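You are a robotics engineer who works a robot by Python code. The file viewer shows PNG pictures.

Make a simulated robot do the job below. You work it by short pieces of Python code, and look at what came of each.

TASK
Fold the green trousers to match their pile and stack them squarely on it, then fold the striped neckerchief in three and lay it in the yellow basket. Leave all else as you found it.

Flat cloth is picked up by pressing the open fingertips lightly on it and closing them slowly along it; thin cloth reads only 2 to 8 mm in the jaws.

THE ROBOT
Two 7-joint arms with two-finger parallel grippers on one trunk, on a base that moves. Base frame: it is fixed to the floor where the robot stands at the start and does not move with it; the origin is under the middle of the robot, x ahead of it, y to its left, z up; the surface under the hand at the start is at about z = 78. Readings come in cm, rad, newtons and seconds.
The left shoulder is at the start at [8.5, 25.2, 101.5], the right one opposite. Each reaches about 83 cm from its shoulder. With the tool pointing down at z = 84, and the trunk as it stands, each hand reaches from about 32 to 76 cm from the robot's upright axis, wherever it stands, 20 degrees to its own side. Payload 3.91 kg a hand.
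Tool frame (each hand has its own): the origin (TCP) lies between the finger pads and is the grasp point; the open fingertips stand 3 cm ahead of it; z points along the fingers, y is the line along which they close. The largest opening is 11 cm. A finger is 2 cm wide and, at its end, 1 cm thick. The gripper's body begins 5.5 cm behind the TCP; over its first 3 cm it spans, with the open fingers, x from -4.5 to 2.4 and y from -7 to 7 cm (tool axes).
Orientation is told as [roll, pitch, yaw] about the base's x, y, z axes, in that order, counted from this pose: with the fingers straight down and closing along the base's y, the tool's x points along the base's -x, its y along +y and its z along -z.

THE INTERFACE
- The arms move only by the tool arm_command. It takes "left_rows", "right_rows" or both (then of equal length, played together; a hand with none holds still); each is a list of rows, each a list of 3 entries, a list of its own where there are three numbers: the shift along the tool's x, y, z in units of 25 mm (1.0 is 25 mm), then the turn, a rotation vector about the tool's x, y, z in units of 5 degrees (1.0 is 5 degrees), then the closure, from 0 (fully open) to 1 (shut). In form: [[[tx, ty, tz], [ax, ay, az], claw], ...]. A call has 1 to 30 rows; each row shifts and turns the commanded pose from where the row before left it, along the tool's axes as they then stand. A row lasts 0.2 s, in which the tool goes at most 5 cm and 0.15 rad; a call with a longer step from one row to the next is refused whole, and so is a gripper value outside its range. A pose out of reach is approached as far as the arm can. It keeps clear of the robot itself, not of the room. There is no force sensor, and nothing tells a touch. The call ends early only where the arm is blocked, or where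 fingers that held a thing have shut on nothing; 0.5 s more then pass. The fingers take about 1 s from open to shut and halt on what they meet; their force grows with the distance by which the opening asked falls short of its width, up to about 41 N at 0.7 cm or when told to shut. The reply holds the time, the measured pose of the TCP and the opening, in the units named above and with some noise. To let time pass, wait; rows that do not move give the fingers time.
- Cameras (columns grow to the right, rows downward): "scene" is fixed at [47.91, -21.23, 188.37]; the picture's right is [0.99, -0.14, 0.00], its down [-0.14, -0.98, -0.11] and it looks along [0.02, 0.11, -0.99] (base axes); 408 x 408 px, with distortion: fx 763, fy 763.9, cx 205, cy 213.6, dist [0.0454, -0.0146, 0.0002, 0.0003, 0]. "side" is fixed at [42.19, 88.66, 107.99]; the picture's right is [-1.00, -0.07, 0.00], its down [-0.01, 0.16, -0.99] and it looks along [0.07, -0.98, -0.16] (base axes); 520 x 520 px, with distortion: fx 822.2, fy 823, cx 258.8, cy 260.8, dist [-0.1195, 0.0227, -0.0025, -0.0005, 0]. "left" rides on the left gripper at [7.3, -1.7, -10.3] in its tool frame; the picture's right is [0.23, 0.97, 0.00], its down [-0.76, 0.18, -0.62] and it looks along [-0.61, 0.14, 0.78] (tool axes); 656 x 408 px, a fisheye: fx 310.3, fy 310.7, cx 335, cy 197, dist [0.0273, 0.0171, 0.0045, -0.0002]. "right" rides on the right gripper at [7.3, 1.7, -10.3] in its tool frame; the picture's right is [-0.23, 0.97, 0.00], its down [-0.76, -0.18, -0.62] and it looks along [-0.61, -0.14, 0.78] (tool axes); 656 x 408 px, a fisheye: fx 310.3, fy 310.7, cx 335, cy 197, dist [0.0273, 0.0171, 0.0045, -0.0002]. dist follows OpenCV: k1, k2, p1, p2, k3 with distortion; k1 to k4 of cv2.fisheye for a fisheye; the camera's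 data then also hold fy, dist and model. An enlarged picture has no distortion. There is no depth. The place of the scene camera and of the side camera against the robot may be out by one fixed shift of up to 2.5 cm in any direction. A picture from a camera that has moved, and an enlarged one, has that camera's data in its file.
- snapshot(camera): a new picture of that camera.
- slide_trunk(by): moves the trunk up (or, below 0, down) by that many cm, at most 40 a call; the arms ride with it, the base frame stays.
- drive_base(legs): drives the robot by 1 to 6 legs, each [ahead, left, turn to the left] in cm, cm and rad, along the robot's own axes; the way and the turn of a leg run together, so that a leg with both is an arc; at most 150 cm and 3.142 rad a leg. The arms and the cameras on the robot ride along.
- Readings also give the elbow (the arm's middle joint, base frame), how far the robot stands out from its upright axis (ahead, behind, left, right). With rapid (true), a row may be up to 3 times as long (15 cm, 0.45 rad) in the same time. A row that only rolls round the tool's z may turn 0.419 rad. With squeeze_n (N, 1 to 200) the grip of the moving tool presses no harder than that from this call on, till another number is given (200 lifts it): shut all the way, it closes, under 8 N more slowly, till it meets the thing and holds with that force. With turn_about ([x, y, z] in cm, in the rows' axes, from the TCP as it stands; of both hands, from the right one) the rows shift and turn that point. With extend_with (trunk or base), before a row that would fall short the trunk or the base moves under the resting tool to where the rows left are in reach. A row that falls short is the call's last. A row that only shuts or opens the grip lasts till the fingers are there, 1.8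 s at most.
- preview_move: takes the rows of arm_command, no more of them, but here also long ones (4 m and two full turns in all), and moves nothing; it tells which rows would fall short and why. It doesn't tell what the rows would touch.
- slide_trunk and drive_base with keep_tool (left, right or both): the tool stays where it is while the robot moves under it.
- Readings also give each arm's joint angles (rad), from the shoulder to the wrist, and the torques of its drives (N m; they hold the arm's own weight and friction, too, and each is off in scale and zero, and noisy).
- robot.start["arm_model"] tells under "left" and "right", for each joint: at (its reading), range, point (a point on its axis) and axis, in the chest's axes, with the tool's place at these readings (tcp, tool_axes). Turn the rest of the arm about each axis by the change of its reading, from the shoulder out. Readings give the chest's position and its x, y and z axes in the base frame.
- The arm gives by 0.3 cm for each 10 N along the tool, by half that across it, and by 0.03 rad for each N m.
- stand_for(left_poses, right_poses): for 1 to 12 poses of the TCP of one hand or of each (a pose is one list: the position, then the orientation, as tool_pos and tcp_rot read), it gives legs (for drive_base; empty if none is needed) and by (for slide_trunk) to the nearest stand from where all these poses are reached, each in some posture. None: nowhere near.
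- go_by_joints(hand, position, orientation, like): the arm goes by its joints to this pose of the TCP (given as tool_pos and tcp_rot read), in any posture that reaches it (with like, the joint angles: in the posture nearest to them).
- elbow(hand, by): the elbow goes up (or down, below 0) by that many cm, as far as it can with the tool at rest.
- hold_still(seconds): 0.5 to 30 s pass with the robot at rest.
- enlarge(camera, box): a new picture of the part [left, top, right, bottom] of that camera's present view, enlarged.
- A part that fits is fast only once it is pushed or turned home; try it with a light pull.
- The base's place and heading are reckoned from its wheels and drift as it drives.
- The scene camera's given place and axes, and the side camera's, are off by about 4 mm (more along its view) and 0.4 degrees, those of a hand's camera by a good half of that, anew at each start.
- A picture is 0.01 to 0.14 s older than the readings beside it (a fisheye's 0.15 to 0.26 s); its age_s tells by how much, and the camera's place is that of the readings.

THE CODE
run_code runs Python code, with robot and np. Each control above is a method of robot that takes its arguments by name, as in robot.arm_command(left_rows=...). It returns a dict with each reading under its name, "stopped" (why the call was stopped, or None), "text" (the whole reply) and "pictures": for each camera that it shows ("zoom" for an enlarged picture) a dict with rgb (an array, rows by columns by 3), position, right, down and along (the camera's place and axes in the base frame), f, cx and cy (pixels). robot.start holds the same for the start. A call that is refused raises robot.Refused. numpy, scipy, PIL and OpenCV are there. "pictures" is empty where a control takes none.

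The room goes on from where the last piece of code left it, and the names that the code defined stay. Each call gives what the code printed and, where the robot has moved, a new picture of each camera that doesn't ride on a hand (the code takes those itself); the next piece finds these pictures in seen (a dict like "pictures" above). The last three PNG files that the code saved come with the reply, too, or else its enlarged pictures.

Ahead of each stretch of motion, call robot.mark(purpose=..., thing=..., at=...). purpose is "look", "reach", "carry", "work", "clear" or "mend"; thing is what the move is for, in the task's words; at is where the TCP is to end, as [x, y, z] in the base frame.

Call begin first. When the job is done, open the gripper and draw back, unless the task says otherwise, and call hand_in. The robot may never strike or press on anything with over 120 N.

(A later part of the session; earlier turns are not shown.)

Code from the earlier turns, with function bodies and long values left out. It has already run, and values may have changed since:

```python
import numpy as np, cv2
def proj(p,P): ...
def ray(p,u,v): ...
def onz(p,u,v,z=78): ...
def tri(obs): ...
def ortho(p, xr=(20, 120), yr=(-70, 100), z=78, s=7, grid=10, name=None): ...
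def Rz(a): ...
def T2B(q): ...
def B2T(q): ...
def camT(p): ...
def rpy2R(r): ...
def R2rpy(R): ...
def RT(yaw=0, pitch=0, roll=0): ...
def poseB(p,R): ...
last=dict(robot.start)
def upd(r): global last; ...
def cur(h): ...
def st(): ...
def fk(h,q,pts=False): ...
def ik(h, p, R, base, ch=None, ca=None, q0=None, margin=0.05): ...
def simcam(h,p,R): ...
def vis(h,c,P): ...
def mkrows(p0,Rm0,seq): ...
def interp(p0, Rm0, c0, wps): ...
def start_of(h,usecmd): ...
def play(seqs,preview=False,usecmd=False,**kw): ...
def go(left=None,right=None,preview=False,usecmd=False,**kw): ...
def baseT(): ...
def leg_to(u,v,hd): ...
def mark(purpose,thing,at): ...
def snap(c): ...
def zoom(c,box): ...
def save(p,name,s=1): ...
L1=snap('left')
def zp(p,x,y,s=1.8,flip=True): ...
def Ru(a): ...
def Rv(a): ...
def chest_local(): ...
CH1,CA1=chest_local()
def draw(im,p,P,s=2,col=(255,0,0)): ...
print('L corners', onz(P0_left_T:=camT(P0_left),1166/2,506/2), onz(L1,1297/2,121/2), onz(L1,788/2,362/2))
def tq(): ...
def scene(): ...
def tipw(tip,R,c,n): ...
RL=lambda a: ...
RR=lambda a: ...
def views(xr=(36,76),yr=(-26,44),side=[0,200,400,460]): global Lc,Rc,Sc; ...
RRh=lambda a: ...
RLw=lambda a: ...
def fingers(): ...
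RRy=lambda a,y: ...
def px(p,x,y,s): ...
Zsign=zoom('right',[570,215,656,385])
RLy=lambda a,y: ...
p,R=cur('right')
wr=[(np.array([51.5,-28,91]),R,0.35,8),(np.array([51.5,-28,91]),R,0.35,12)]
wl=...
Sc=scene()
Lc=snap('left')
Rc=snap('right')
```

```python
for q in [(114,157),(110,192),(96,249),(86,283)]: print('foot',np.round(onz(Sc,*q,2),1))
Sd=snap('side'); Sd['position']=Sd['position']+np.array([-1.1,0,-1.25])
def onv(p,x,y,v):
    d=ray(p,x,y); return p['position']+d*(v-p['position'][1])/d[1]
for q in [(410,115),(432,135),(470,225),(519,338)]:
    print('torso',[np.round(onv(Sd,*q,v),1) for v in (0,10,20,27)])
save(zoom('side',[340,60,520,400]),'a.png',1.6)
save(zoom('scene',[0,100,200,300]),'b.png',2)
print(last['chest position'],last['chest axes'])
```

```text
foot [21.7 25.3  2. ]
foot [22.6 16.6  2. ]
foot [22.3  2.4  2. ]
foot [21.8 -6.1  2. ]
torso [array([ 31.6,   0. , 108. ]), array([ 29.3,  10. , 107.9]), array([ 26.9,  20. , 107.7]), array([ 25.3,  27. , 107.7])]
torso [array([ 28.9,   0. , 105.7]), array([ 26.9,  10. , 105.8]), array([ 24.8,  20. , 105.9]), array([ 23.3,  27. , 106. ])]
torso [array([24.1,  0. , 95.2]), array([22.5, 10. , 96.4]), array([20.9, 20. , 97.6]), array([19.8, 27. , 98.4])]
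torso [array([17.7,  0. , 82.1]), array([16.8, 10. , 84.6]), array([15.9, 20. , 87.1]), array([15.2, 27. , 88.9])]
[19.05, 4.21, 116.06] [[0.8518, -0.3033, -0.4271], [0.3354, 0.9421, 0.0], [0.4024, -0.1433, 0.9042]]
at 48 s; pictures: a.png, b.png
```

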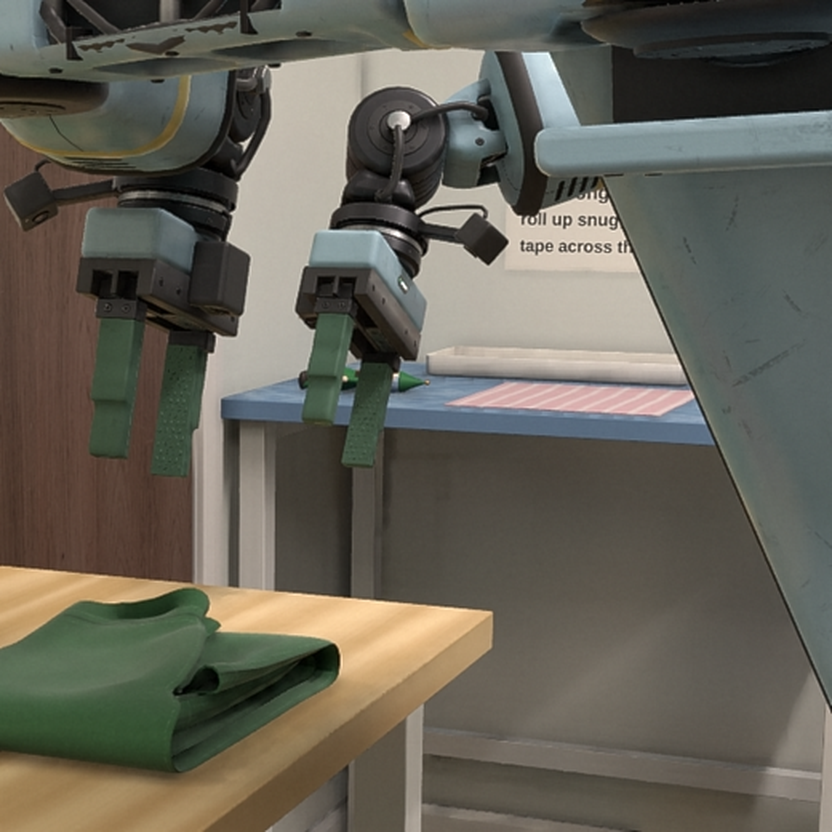

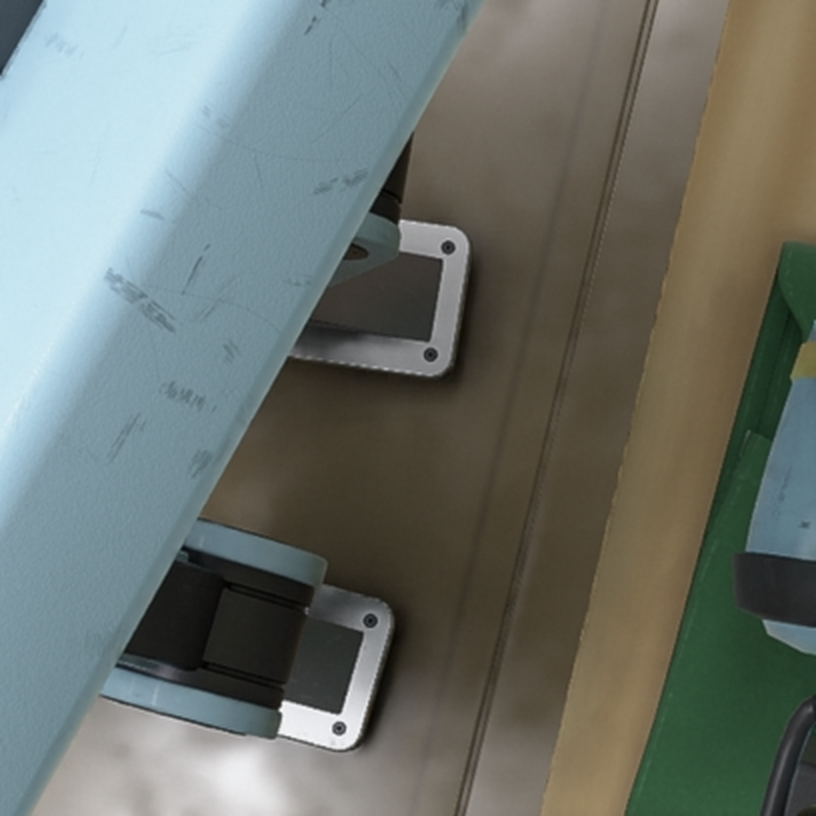

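```python
def RP(lean,yaw=0): return Rz(np.radians(yaw-90))@Ru(lean)@RT(0)   # fingers lean toward +u
for base in [(24,42,25),(22,44,20),(24,46,20),(20,46,25),(25,46,12)]:
    print(base); q=[2.0,0.3,-1.9,1.5,-1.5,1.3,-0.5]
    for tip,a in [([78,63.5,103],30),([96,63.5,102],40),([96,63.5,98],45),([91,63.5,92],52),([85,63.5,85.5],62),([76,63.5,88],60)]:
        w=tipw(tip,RP(a),1,1); e=ik('right',w[0],w[1],base,CH1,CA1,q,0.04); q=e[1]; print('   ',tip,a,e)
# left side of the room
for nm,obs in [('left table leg foot',[(L1,1147/2,365/2)])]:
    print(nm,onz(*obs[0],0))
print('leg foot2',onz(L1,1043/2,246/2,0),'rail',onz(P0_left_T,1120/2,442/2,0),onz(P0_left_T,1212/2,545/2,0))
print('corner of that table',tri([(L1,1075/2,497/2),(P0_left_T,1272/2,666/2)]))
save(ortho(L1,xr=(-20,110),yr=(60,220),s=5,grid=10,z=0),'a.png')
```

```text
(24, 42, 25)
    [78, 63.5, 103] 30 (np.float64(0.0), array([ 2.38,  0.15, -1.83,  1.55, -1.72,  1.5 ,  0.25]), array([ 70.,  33., 126.]))
    [96, 63.5, 102] 40 (np.float64(0.0), array([ 2.26,  0.1 , -1.95,  1.01, -1.87,  1.26, -0.13]), array([ 70.,  35., 122.]))
    [96, 63.5, 98] 45 (np.float64(0.0), array([ 2.21,  0.1 , -2.02,  1.09, -2.01,  1.21,  0.03]), array([ 71.,  35., 121.]))
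    [91, 63.5, 92] 52 (np.float64(0.0), array([ 2.15,  0.09, -2.11,  1.32, -2.24,  1.29,  0.37]), array([ 71.,  36., 118.]))
    [85, 63.5, 85.5] 62 (np.float64(0.0), array([ 2.03, -0.02, -2.22,  1.42, -2.47,  1.47,  0.68]), array([ 69.,  39., 114.]))
    [76, 63.5, 88] 60 (np.float64(0.0), array([ 2.07, -0.07, -2.14,  1.66, -2.38,  1.69,  0.78]), array([ 68.,  40., 116.]))
(22, 44, 20)
    [78, 63.5, 103] 30 (np.float64(0.0), array([ 2.36,  0.1 , -1.82,  1.47, -1.72,  1.46,  0.15]), array([ 66.,  33., 126.]))
    [96, 63.5, 102] 40 (np.float64(0.0), array([ 2.22, -0.02, -1.92,  0.81, -1.84,  1.2 , -0.28]), array([ 66.,  37., 121.]))
    [96, 63.5, 98] 45 (np.float64(0.0), array([ 2.17, -0.01, -2.  ,  0.91, -1.98,  1.14, -0.11]), array([ 67.,  37., 119.]))
    [91, 63.5, 92] 52 (np.float64(0.0), array([ 2.13,  0.01, -2.09,  1.2 , -2.24,  1.21,  0.28]), array([ 67.,  36., 118.]))
    [85, 63.5, 85.5] 62 (np.float64(0.0), array([ 2.01, -0.07, -2.22,  1.34, -2.5 ,  1.39,  0.62]), array([ 66.,  38., 113.]))
    [76, 63.5, 88] 60 (np.float64(0.0), array([ 2.08, -0.09, -2.14,  1.62, -2.42,  1.61,  0.72]), array([ 66.,  39., 116.]))
(24, 46, 20)
    [78, 63.5, 103] 30 (np.float64(0.0), array([ 2.38,  0.16, -1.81,  1.61, -1.73,  1.49,  0.22]), array([ 69.,  33., 127.]))
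    [96, 63.5, 102] 40 (np.float64(0.0), array([ 2.26,  0.09, -1.93,  1.05, -1.88,  1.24, -0.16]), array([ 69.,  36., 122.]))
    [96, 63.5, 98] 45 (np.float64(0.0), array([ 2.21,  0.09, -2.  ,  1.13, -2.03,  1.19,  0.  ]), array([ 70.,  36., 121.]))
    [91, 63.5, 92] 52 (np.float64(0.0), array([ 2.15,  0.08, -2.08,  1.37, -2.28,  1.27,  0.35]), array([ 70.,  36., 118.]))
    [85, 63.5, 85.5] 62 (np.float64(0.0), array([ 2.02, -0.02, -2.21,  1.48, -2.53,  1.47,  0.67]), array([ 69.,  39., 114.]))
    [76, 63.5, 88] 60 (np.float64(0.0), array([ 2.07, -0.06, -2.13,  1.73, -2.44,  1.69,  0.77]), array([ 68.,  40., 116.]))
(20, 46, 25)
    [78, 63.5, 103] 30 (np.float64(0.0), array([ 2.37,  0.29, -1.84,  1.6 , -1.75,  1.48,  0.17]), array([ 67.,  33., 126.]))
    [96, 63.5, 102] 40 (np.float64(0.0), array([ 2.24,  0.19, -1.93,  0.99, -1.89,  1.21, -0.23]), array([ 67.,  36., 122.]))
    [96, 63.5, 98] 45 (np.float64(0.0), array([ 2.19,  0.2 , -2.  ,  1.08, -2.04,  1.16, -0.06]), array([ 68.,  36., 120.]))
    [91, 63.5, 92] 52 (np.float64(0.0), array([ 2.13,  0.21, -2.08,  1.34, -2.31,  1.24,  0.3 ]), array([ 68.,  36., 118.]))
    [85, 63.5, 85.5] 62 (np.float64(0.0), array([ 2.01,  0.13, -2.19,  1.47, -2.58,  1.44,  0.62]), array([ 67.,  38., 113.]))
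    [76, 63.5, 88] 60 (np.float64(0.0), array([ 2.05,  0.1 , -2.12,  1.74, -2.49,  1.67,  0.72]), array([ 67.,  39., 115.]))
(25, 46, 12)
    [78, 63.5, 103] 30 (np.float64(0.0), array([ 2.37, -0.03, -1.78,  1.47, -1.71,  1.45,  0.14]), array([ 66.,  33., 126.]))
    [96, 63.5, 102] 40 (np.float64(0.0), array([ 2.22, -0.16, -1.9 ,  0.81, -1.84,  1.2 , -0.29]), array([ 66.,  37., 121.]))
    [96, 63.5, 98] 45 (np.float64(0.0), array([ 2.18, -0.14, -1.98,  0.92, -1.98,  1.14, -0.11]), array([ 66.,  37., 119.]))
    [91, 63.5, 92] 52 (np.float64(0.0), array([ 2.13, -0.12, -2.08,  1.21, -2.24,  1.2 ,  0.28]), array([ 67.,  36., 118.]))
    [85, 63.5, 85.5] 62 (np.float64(0.0), array([ 2.01, -0.2 , -2.22,  1.35, -2.5 ,  1.39,  0.62]), array([ 66.,  38., 113.]))
    [76, 63.5, 88] 60 (np.float64(0.0), array([ 2.08, -0.23, -2.14,  1.62, -2.42,  1.61,  0.72]), array([ 66.,  39., 116.]))
left table leg foot [102.89470283 287.5792326    0.        ]
leg foot2 [102.5136571  184.76729512   0.        ] rail [ 51.18057299 187.27182141   0.        ] [ 53.28082235 291.20261441   0.        ]
corner of that table (array([ 33.88378353,  -9.28036947, 121.41898691]), [6.597174421795588, 6.597174421795594])
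at 48 s; pictures: a.png
```

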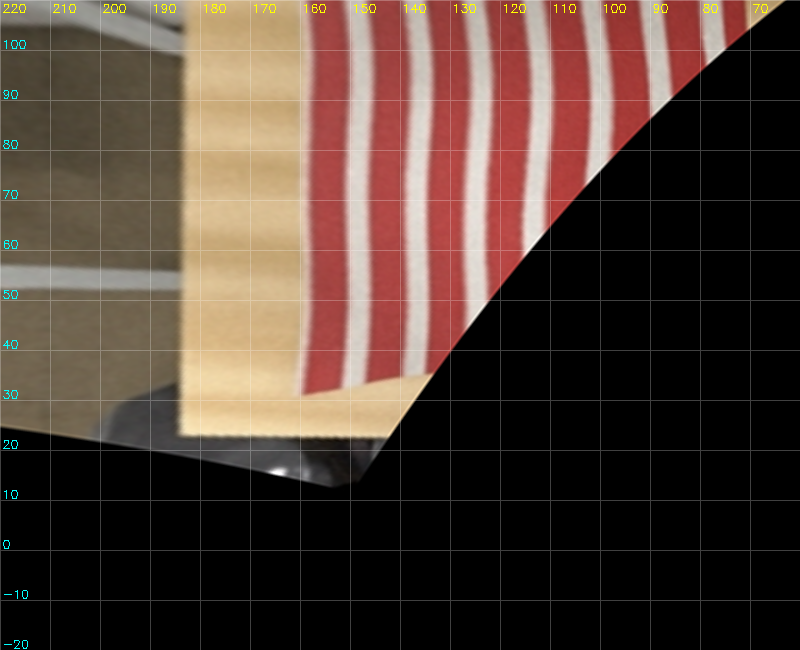

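```python
_play=play
def play(seqs,preview=False,usecmd=False,**kw):
    args={}
    for h,s in seqs.items():
        p,R=start_of(h,usecmd); args[h+'_rows']=mkrows(p,R,s)
    t=robot.preview_move(**args)['text']
    if preview or 'every row is in reach' not in t:
        for h in seqs: print(h,len(args[h+'_rows']),'max step',round(max(np.linalg.norm(r[0])*2.5 for r in args[h+'_rows']),2),'max turn',round(max(np.linalg.norm(r[1])*5 for r in args[h+'_rows']),1))
        print(t)
        if not preview: raise RuntimeError('not run')
        return
    r=_play(seqs,False,usecmd,**kw)
    for h,s in seqs.items():
        e=cur(h)[0]-s[-1][0]
        if np.linalg.norm(e)>0.8: print(h,'ends off by',np.round(e,2),r['text'][:300])
    return r
B2=(21,42,23)
def via_base(p,R,frm,to):
    M=Rz(np.radians(to[2]-frm[2])); return M@(np.array(p,float)-[frm[0],frm[1],0])+[to[0],to[1],0], M@R
pile2=np.array([[u,v,z] for u in (79,90,102) for v in (55,66,74) for z in (78,87)],float)
for pos,yaw,pit in [([64,84,102],15,-20),([66,84,104],15,-20),([66,84,104],10,-25),([70,84,104],15,-18),([66,82,106],20,-22)]:
    c=simcam('left',pos,RT(yaw,pit)); print(pos,yaw,pit,vis('left',c,pile2).sum(),len(pile2),ik('left',pos,RT(yaw,pit),B2,CH1,CA1,None,0.04))
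```

```text
[64, 84, 102] 15 -20 12 18 (np.float64(0.0), array([ 2.25,  0.81, -1.75,  1.85, -1.69,  1.31, -2.22]), array([ 31.,  98., 121.]))
[66, 84, 104] 15 -20 12 18 (np.float64(0.0), array([ 2.27,  0.76, -1.73,  1.75, -1.65,  1.33, -2.26]), array([ 32.,  97., 122.]))
[66, 84, 104] 10 -25 13 18 (np.float64(0.0), array([ 2.26,  0.81, -1.72,  1.82, -1.71,  1.25, -2.31]), array([ 31.,  98., 121.]))
[70, 84, 104] 15 -18 11 18 (np.float64(0.0), array([ 2.25,  0.63, -1.73,  1.55, -1.6 ,  1.34, -2.36]), array([ 36.,  95., 122.]))
[66, 82, 106] 20 -22 11 18 (np.float64(0.0), array([ 2.31,  0.72, -1.72,  1.79, -1.67,  1.37, -2.1 ]), array([ 33.,  96., 123.]))
at 48 s; pictures: none, as the robot has not moved
```

```python
res=[]
for u in (56,62,68):
  for v in (80,85):
    for z in (100,106):
      for yaw in (-15,-5,5,15):
        for pit in (-15,-22,-30,-38):
            c=simcam('left',[u,v,z],RT(yaw,pit)); n=vis('left',c,pile2).sum()
            if n>=17: res.append((int(n),u,v,z,yaw,pit))
res.sort(key=lambda r:(-r[0],-r[4]))
for r_ in res[:14]: print(r_,ik('left',r_[1:4],RT(r_[4],r_[5]),B2,CH1,CA1,None,0.04))
```

```text
(18, 56, 80, 106, -15, -38) (np.float64(0.0), array([ 2.26,  1.17, -1.65,  2.28, -1.72,  1.03, -2.61]), array([ 20., 101., 119.]))
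(17, 56, 85, 106, 5, -38) (np.float64(0.0), array([ 2.3 ,  1.2 , -1.69,  2.28, -1.88,  1.15, -2.28]), array([ 19., 101., 119.]))
(17, 62, 80, 106, -5, -38) (np.float64(0.0), array([ 2.25,  0.98, -1.67,  2.13, -1.85,  1.08, -2.37]), array([ 26., 100., 120.]))
(17, 62, 85, 106, -5, -38) (np.float64(0.0), array([ 2.25,  1.07, -1.68,  2.05, -1.77,  1.03, -2.56]), array([ 23., 100., 119.]))
(17, 56, 80, 100, -15, -38) (np.float64(0.0), array([ 2.17,  1.18, -1.76,  2.3 , -1.91,  0.92, -2.55]), array([ 20., 101., 117.]))
(17, 56, 80, 106, -15, -30) (np.float64(0.0), array([ 2.27,  1.1 , -1.63,  2.22, -1.61,  1.17, -2.64]), array([ 22., 101., 120.]))
(17, 56, 85, 106, -15, -38) (np.float64(0.0), array([ 2.26,  1.26, -1.66,  2.19, -1.62,  1.01, -2.82]), array([ 17., 101., 118.]))
(17, 62, 80, 100, -15, -38) (np.float64(0.0), array([ 2.14,  1.01, -1.74,  2.1 , -1.87,  0.9 , -2.59]), array([ 25., 100., 117.]))
(17, 62, 80, 106, -15, -30) (np.float64(0.0), array([ 2.24,  0.94, -1.63,  2.01, -1.61,  1.15, -2.69]), array([ 27.,  99., 120.]))
(17, 62, 80, 106, -15, -38) (np.float64(0.0), array([ 2.22,  1.01, -1.64,  2.09, -1.72,  1.01, -2.64]), array([ 25., 100., 119.]))
(17, 62, 85, 106, -15, -38) (np.float64(0.0), array([ 2.21,  1.09, -1.64,  2.  , -1.63,  0.99, -2.84]), array([ 23., 101., 119.]))
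(17, 68, 80, 100, -15, -38) (np.float64(0.0), array([ 2.12,  0.86, -1.72,  1.88, -1.81,  0.88, -2.67]), array([ 30.,  98., 117.]))
(17, 68, 80, 106, -15, -30) (np.float64(0.0), array([ 2.21,  0.79, -1.63,  1.78, -1.6 ,  1.13, -2.77]), array([ 32.,  97., 120.]))
at 48 s; pictures: none, as the robot has not moved
```

```python
pL,RLp=via_base([66,84,104],RT(15,-22),B2,baseT())
print(np.round(pL,1),np.round(np.degrees(R2rpy(RLp)),1))
wl=[(np.array([58,17,98.]),RT(115,-3),0.5,8),(np.array([64,29,102.]),RT(53,-12),0.6,8),(pL,RLp,0.65,8)]
def scoop(Lp,Up,u=53.0,press=0.25,n=1,claw=None):
    Lp=np.array(Lp,float);Up=np.array(Up,float); m=(Lp+Up)/2; w=np.linalg.norm(Up-Lp); ph=np.degrees(np.arctan2(*(Up-Lp)[::-1]))
    return tipw([u+0.052*(m[0]+3),m[0],m[1]-press],RRy(ph,-3),1-w/11 if claw is None else claw,n)
w0=scoop((-6.5,78.2),(0.3,79.4),n=4)
p,R=cur('right')
wr=[(p+[0.1,1,0],R,0.35,4),tipw([52.8,-6.5,86.5],RRy(14,-3),w0[2],11),tipw([53,-3.1,82.8],RRy(10,-3),w0[2],5),w0]
mark('reach','green trousers',w0[0])
go(left=wl,right=wr); st(); tq(); print(np.round(w0[0],2))
Rc=snap('right'); save(zoom('right',[170,0,500,280]),'a.png',1.5); save(zoom('side',[120,260,340,400]),'b.png',2)
Sc=scene(); save(ortho(Sc,xr=(38,70),yr=(-14,26),s=22,grid=2,z=80),'c.png')
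```

```text
[ 69.7  31.6 104. ] [  0.  -22.   -7.8]
left [ 69.49  31.65 104.12] rpy [  0.2 -22.2  -7.6] gap 3.75 q [2.108, 0.78, -1.51, 1.792, -1.775, 1.438, -2.253] elbow [ 44.  57. 118.]
right [52.92 -3.65 81.79] rpy [ 9.9  0.1 -3. ] gap 6.97 q [1.909, 0.723, -1.934, 2.053, -1.822, 1.059, -1.705] elbow [ 45. -35. 112.]
base [11.95 10.28] 0.22 t 53.4 stopped None trunk [-41.5, 9.9] out [60.0, 28.0, 53.0, 52.0]
tqL [17.54, -0.38, 8.01, 1.44, -0.39, -0.25, 0.21] 
tqR [16.68, -0.35, 5.55, -0.13, 0.15, -0.04, 0.13]
[52.97 -3.62 81.5 ]
at 53 s; pictures: scene, side, a.png, b.png, c.png
```

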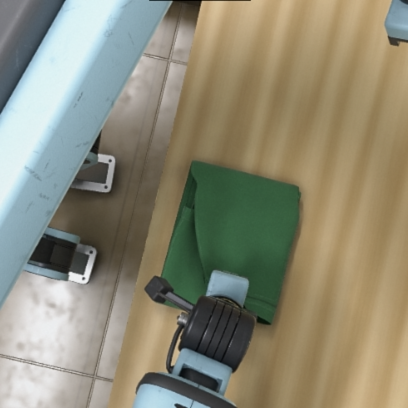

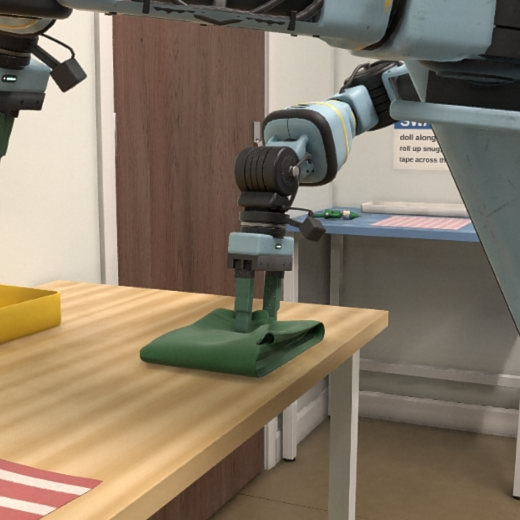

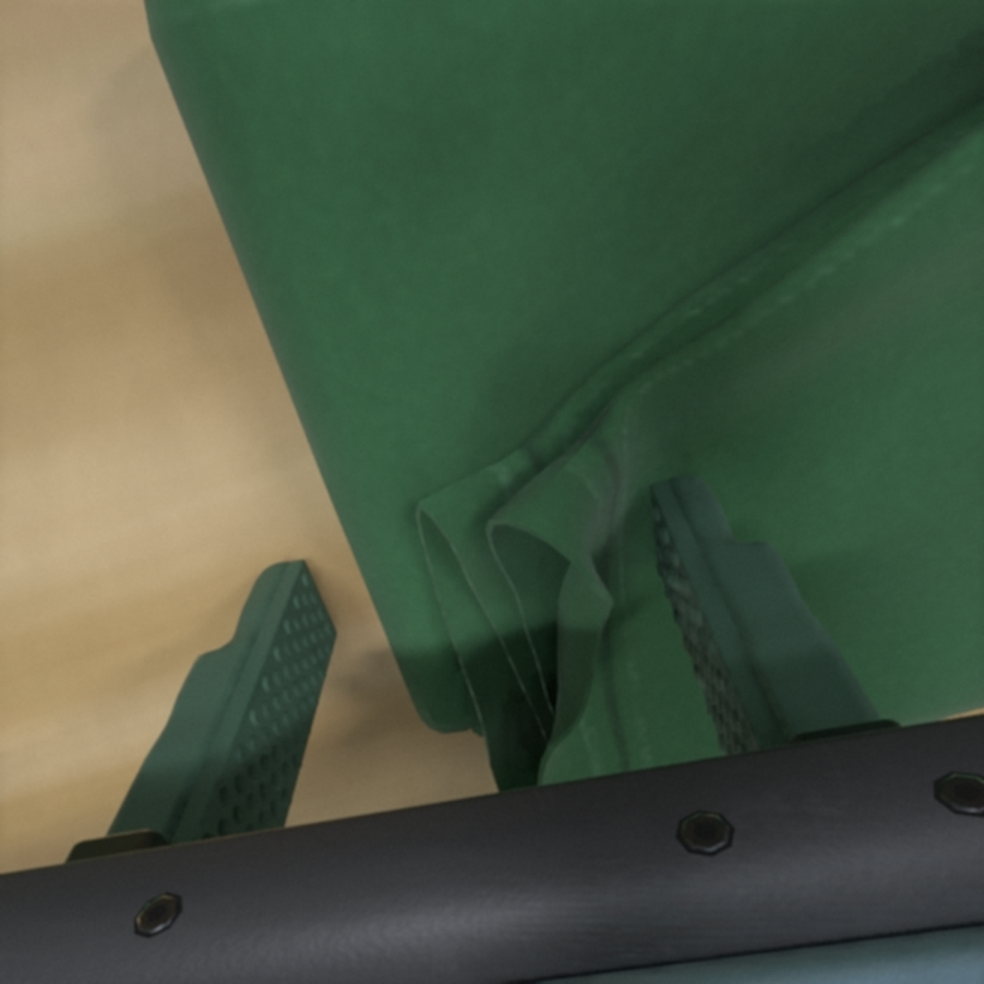

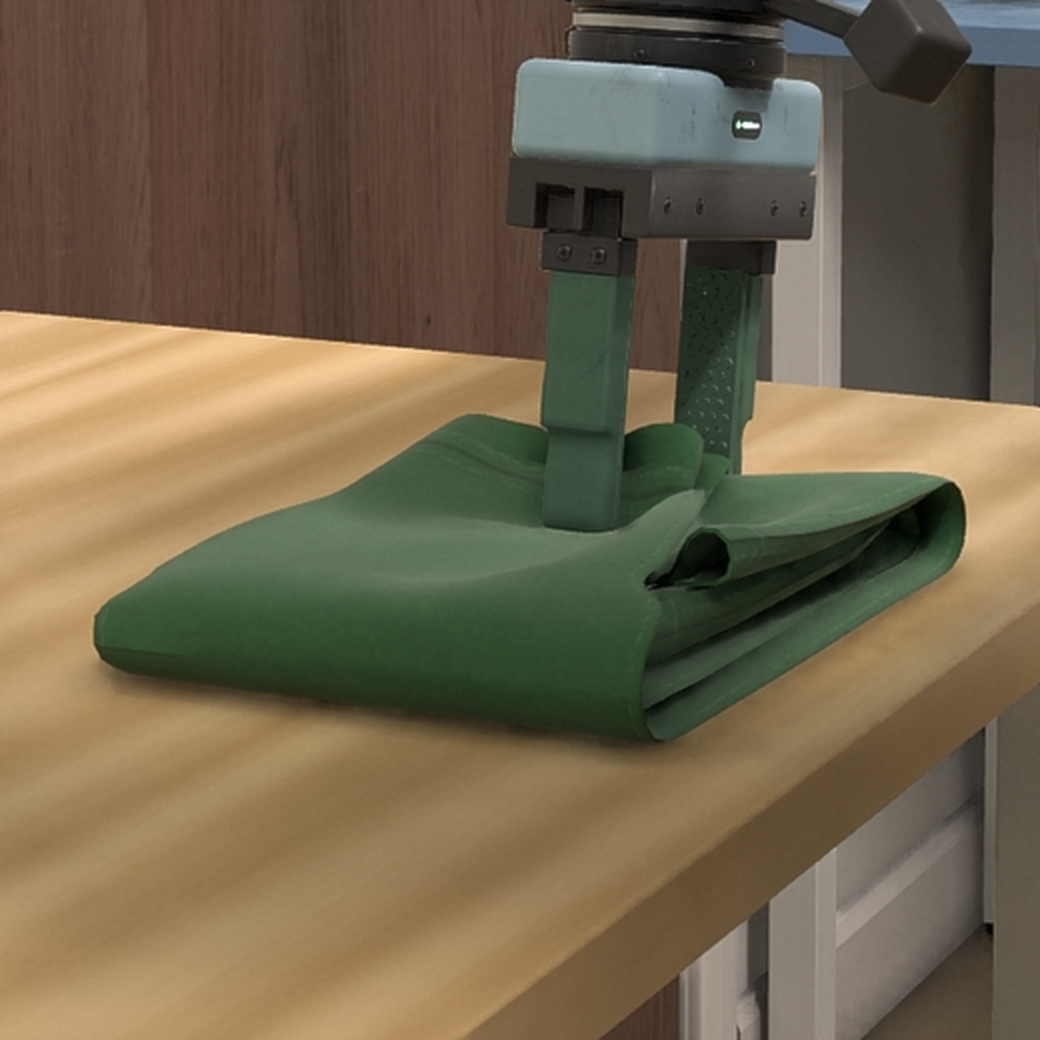

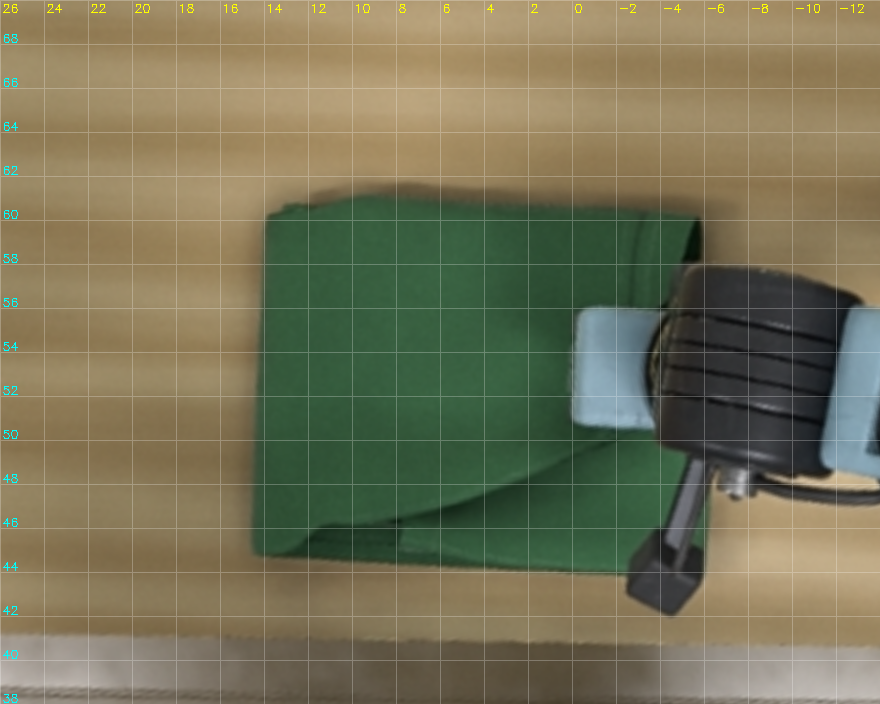

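```python
wr=[scoop((-4.5,78.27),(0.3,79.6),n=4,press=0.15),scoop((-2.8,78.42),(0.2,79.8),n=4,press=0.1),scoop((-1.6,78.55),(0.1,79.8),n=3,press=0.0),scoop((-1.6,78.6),(0.1,79.85),n=2,press=0.0,claw=1)]
for w in wr: print(np.round(w[0],2),np.round(np.degrees(R2rpy(w[1])),1),round(w[2],2))
mark('reach','green trousers',wr[-1][0])
go(right=wr,usecmd=True); st(); tq()
Rc=snap('right'); save(zoom('right',[170,0,500,280]),'a.png',1.5); save(zoom('side',[120,260,340,400]),'b.png',2)
Sc=scene(); save(ortho(Sc,xr=(38,70),yr=(-14,26),s=22,grid=2,z=80),'c.png')
```

```text
[53.   -2.9  81.68] [15.5  0.  -3. ] 0.55
[53.02 -2.55 81.74] [24.7  0.  -3. ] 0.7
[53.02 -2.52 81.59] [36.3  0.  -3. ] 0.81
[53.02 -2.52 81.64] [36.3  0.  -3. ] 1
left [ 69.47  31.65 104.14] rpy [  0.1 -22.2  -7.5] gap 3.75 q [2.107, 0.78, -1.51, 1.792, -1.775, 1.438, -2.251] elbow [ 44.  57. 118.]
right [52.98 -2.51 81.98] rpy [36.3  0.  -2.7] gap 1.49 q [1.754, 0.918, -1.854, 2.04, -1.639, 0.634, -2.073] elbow [ 40. -39. 109.]
base [11.95 10.28] 0.22 t 56.8 stopped None trunk [-41.5, 9.9] out [60.0, 28.0, 53.0, 57.0]
tqL [17.83, -1.1, 8.2, 1.29, -0.37, -0.31, 0.13] 
tqR [14.47, 0.37, 4.71, -0.3, -0.17, 0.27, 0.12]
at 57 s; pictures: scene, side, a.png, b.png, c.png
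```

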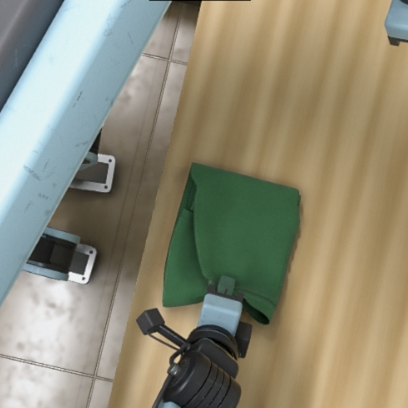

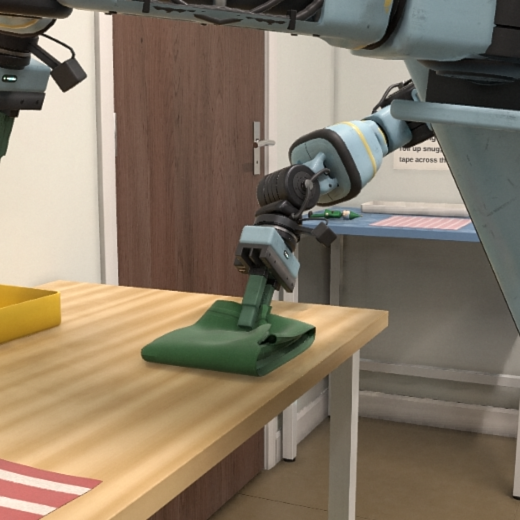

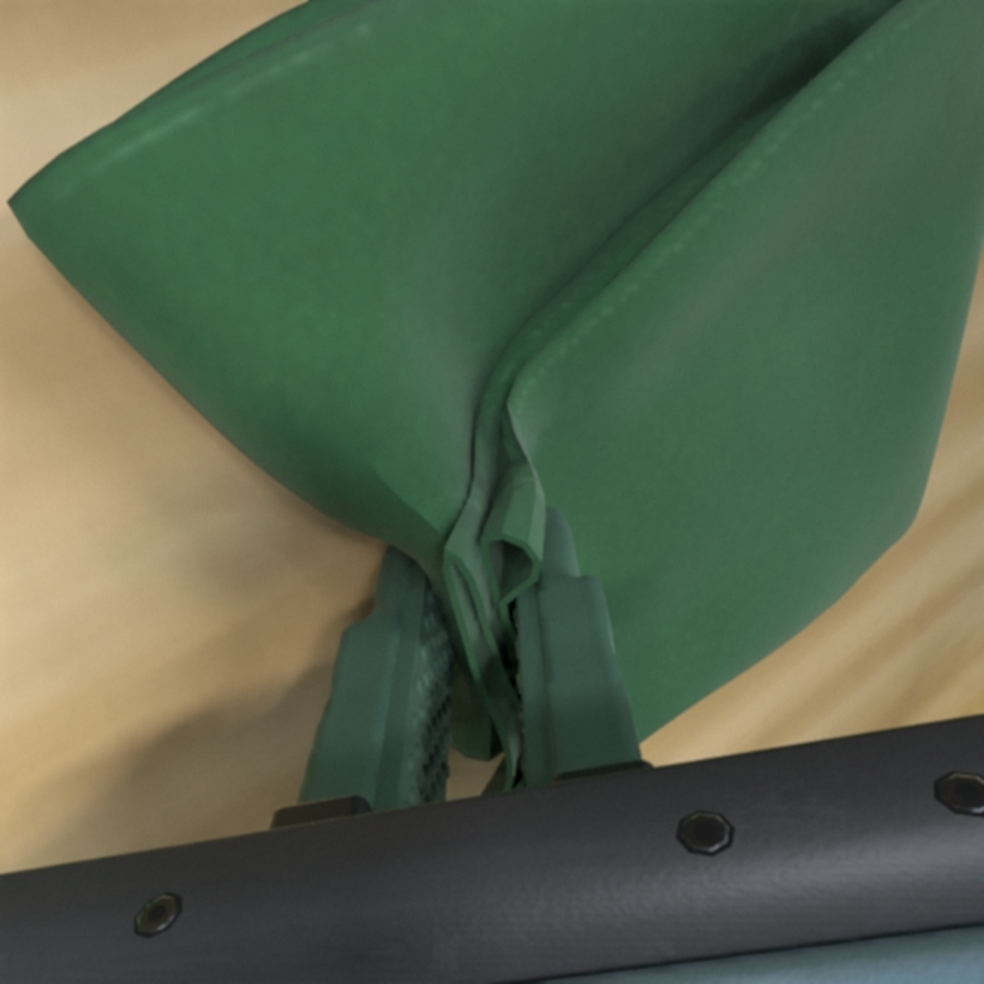

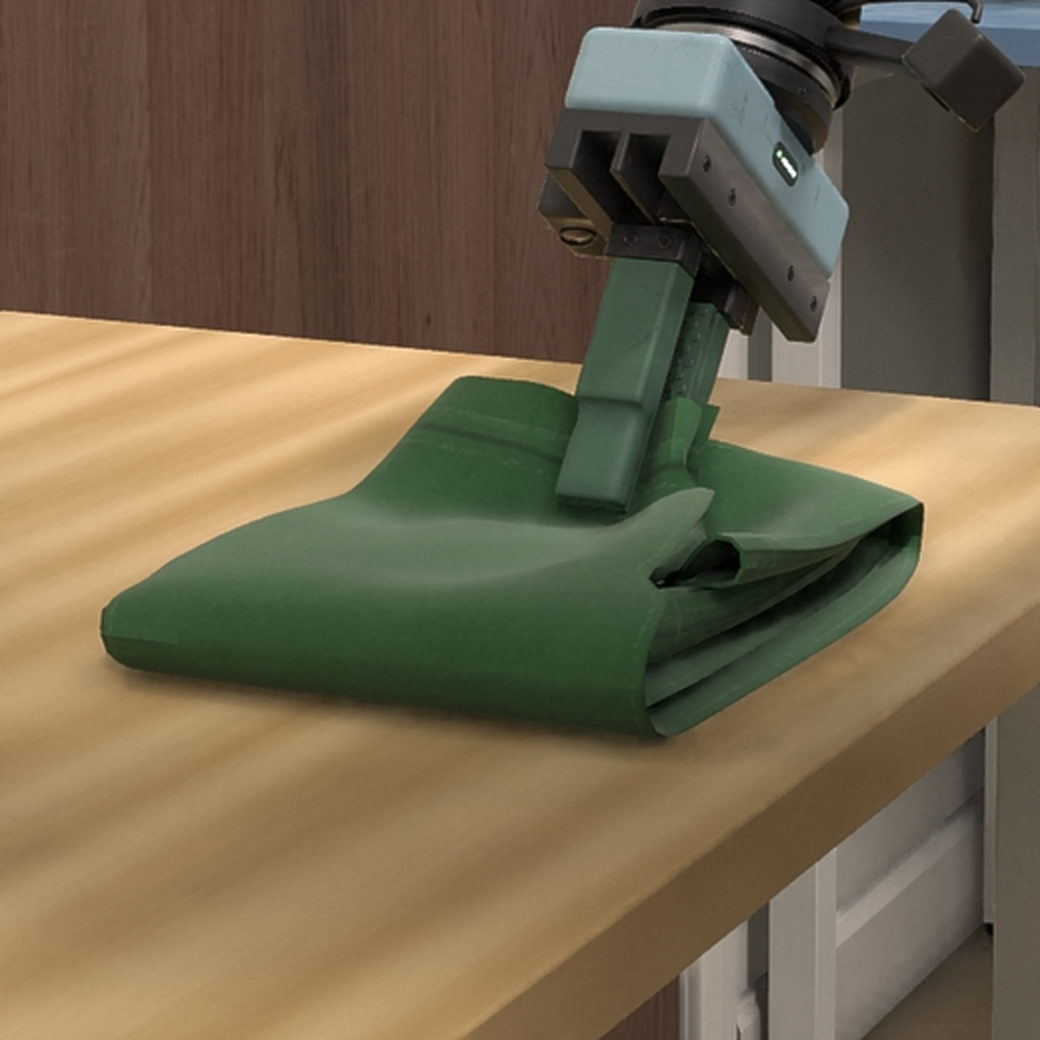

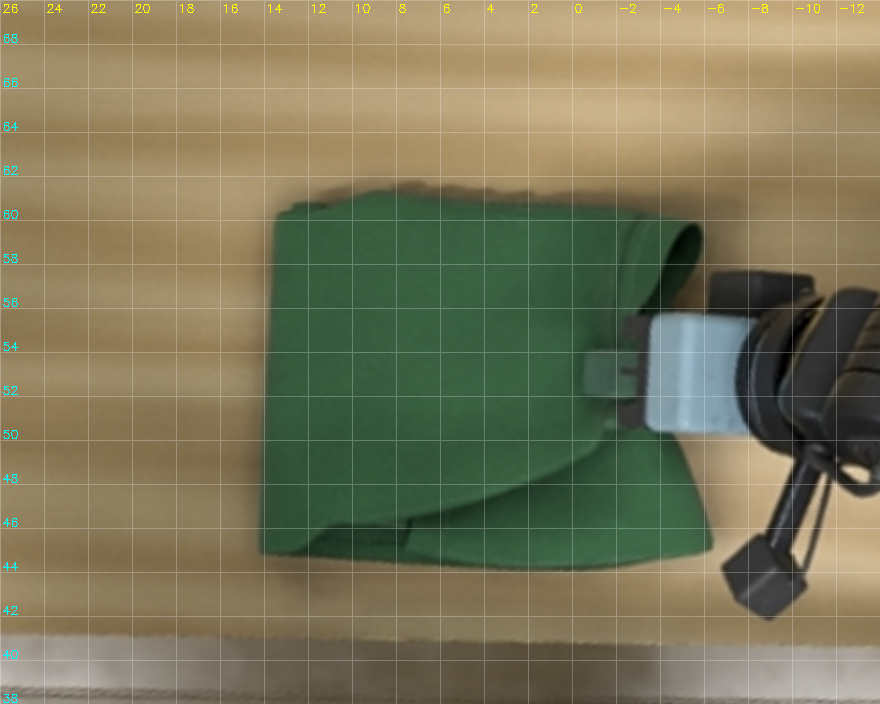

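```python
save(zoom('right',[280,130,400,250]),'c.png',1.2)
wr=[tipw([53.1,0.6,85.5],RRy(42,-3),1,5)]
mark('carry','green trousers',wr[-1][0])
go(right=wr,usecmd=True); st()
Rc=snap('right'); save(zoom('right',[170,0,500,280]),'a.png',1.5); save(zoom('side',[120,220,340,400]),'b.png',2)
```

```text
left [ 69.5   31.64 104.14] rpy [  0.1 -22.2  -7.5] gap 3.75 q [2.108, 0.78, -1.51, 1.792, -1.775, 1.438, -2.251] elbow [ 44.  57. 118.]
right [52.94 -1.47 87.72] rpy [41.4  0.2 -2.7] gap 1.43 q [1.799, 0.97, -1.765, 2.121, -1.52, 0.66, -2.096] elbow [ 39. -41. 110.]
base [11.95 10.28] 0.22 t 58.3 stopped None trunk [-41.5, 9.9] out [60.0, 28.0, 53.0, 58.0]
at 59 s; pictures: scene, side, c.png, a.png, b.png
```

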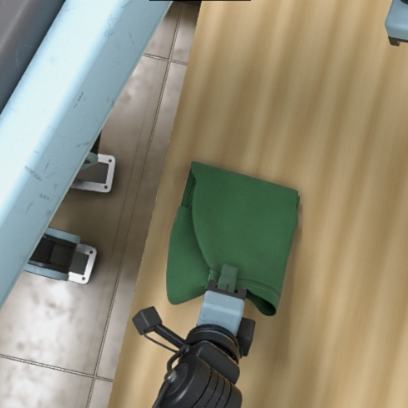

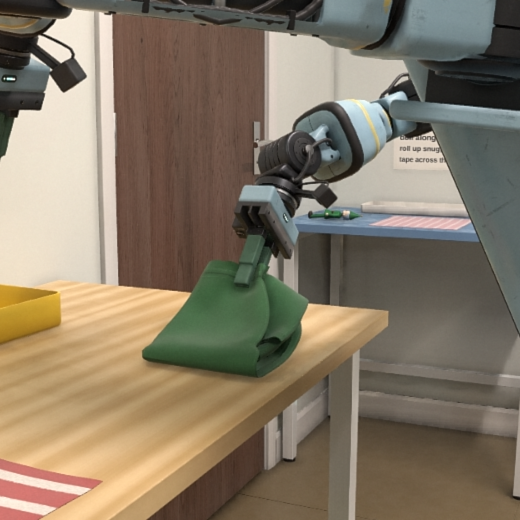

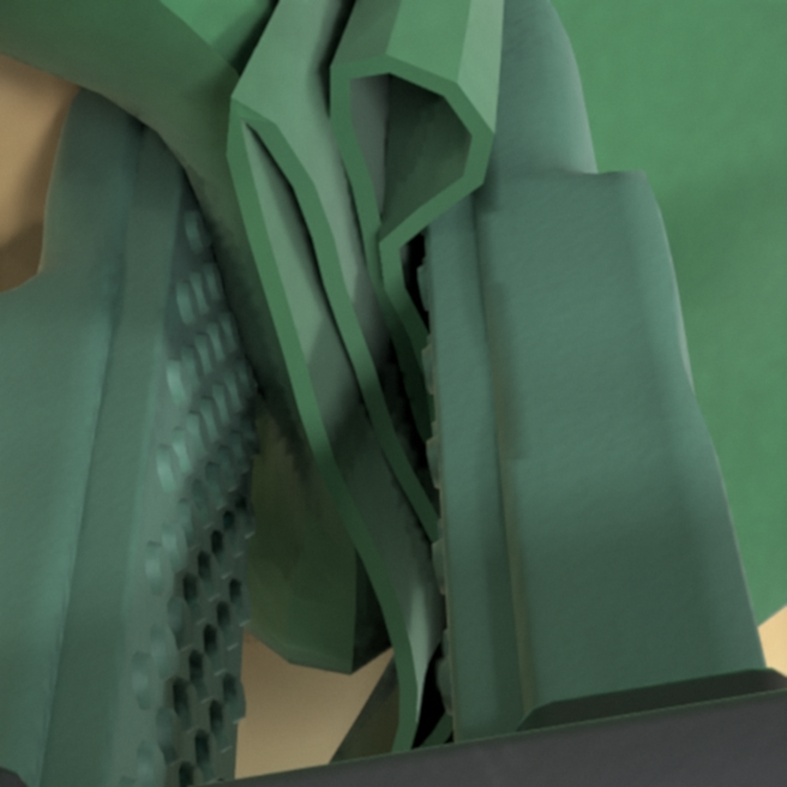

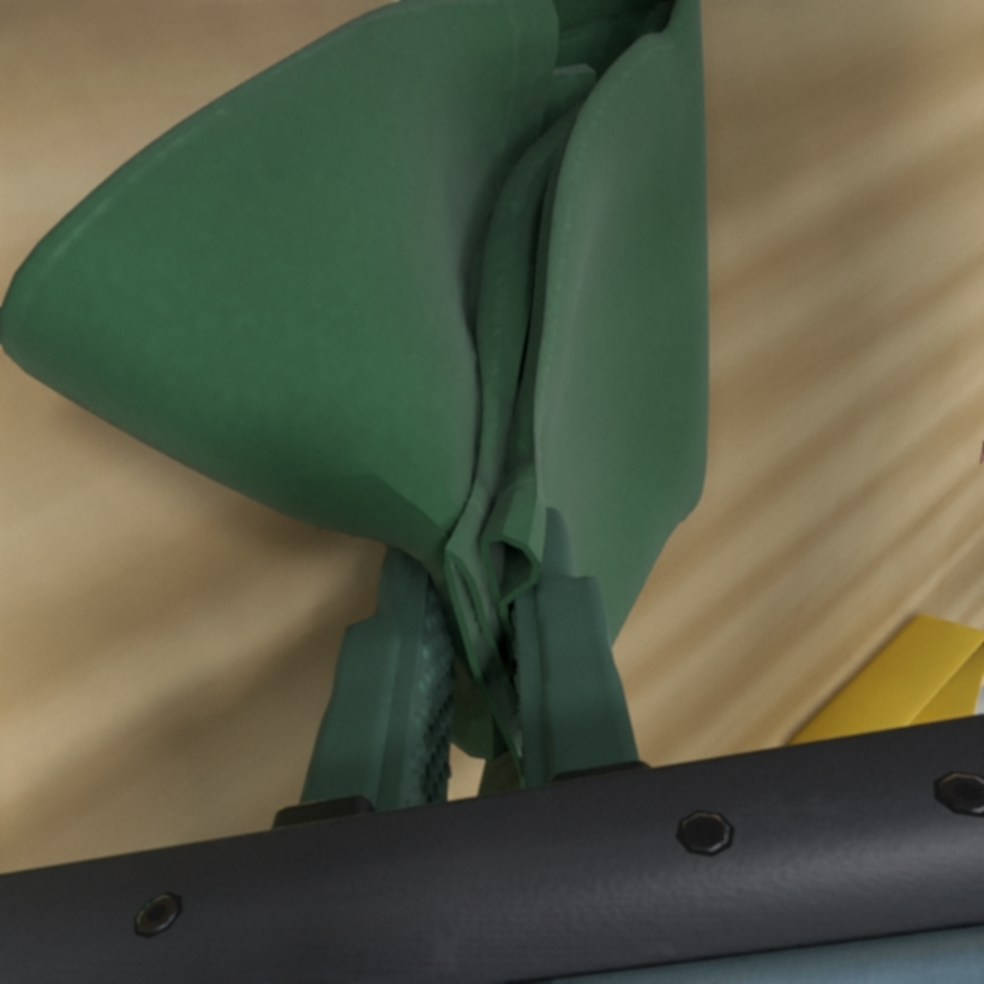

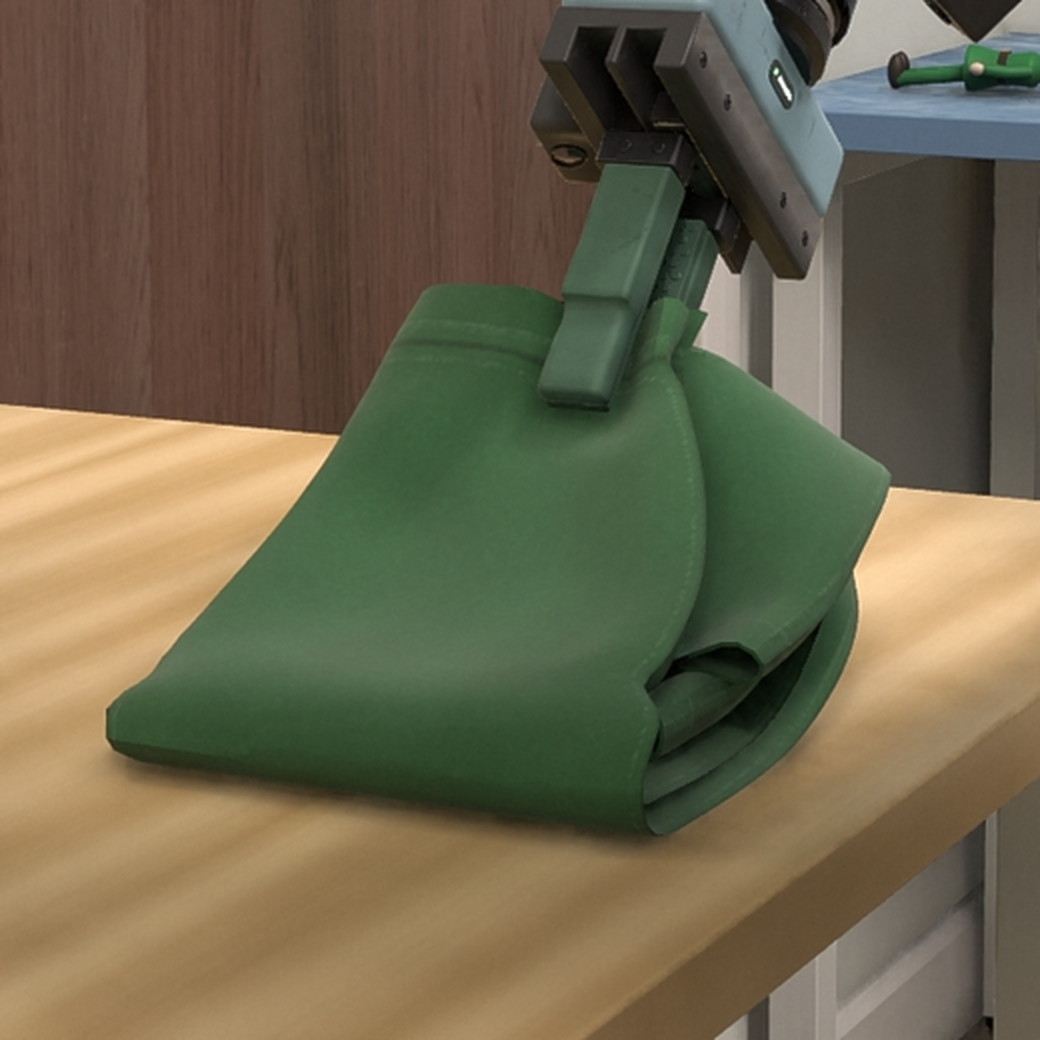

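```python
wr=[tipw([53.4,5,92.5],RRy(38,-3),1,4),tipw([53.7,9.5,97.5],RRy(30,-3),1,4)]
mark('carry','green trousers',wr[-1][0])
go(right=wr,usecmd=True); st()
Rc=snap('right'); save(Rc,'a.png',2); save(zoom('side',[100,160,340,400]),'b.png',2)
```

```text
left [ 69.51  31.64 104.11] rpy [  0.2 -22.2  -7.5] gap 3.75 q [2.107, 0.78, -1.51, 1.792, -1.775, 1.438, -2.251] elbow [ 44.  57. 118.]
right [ 53.59   8.03 100.06] rpy [29.9  0.1 -2.7] gap 1.4 q [2.142, 0.618, -1.679, 2.093, -1.457, 0.969, -1.641] elbow [ 47. -32. 119.]
base [11.95 10.28] 0.22 t 60.9 stopped None trunk [-41.5, 9.9] out [60.0, 28.0, 53.0, 48.0]
at 61 s; pictures: scene, side, a.png, b.png
```

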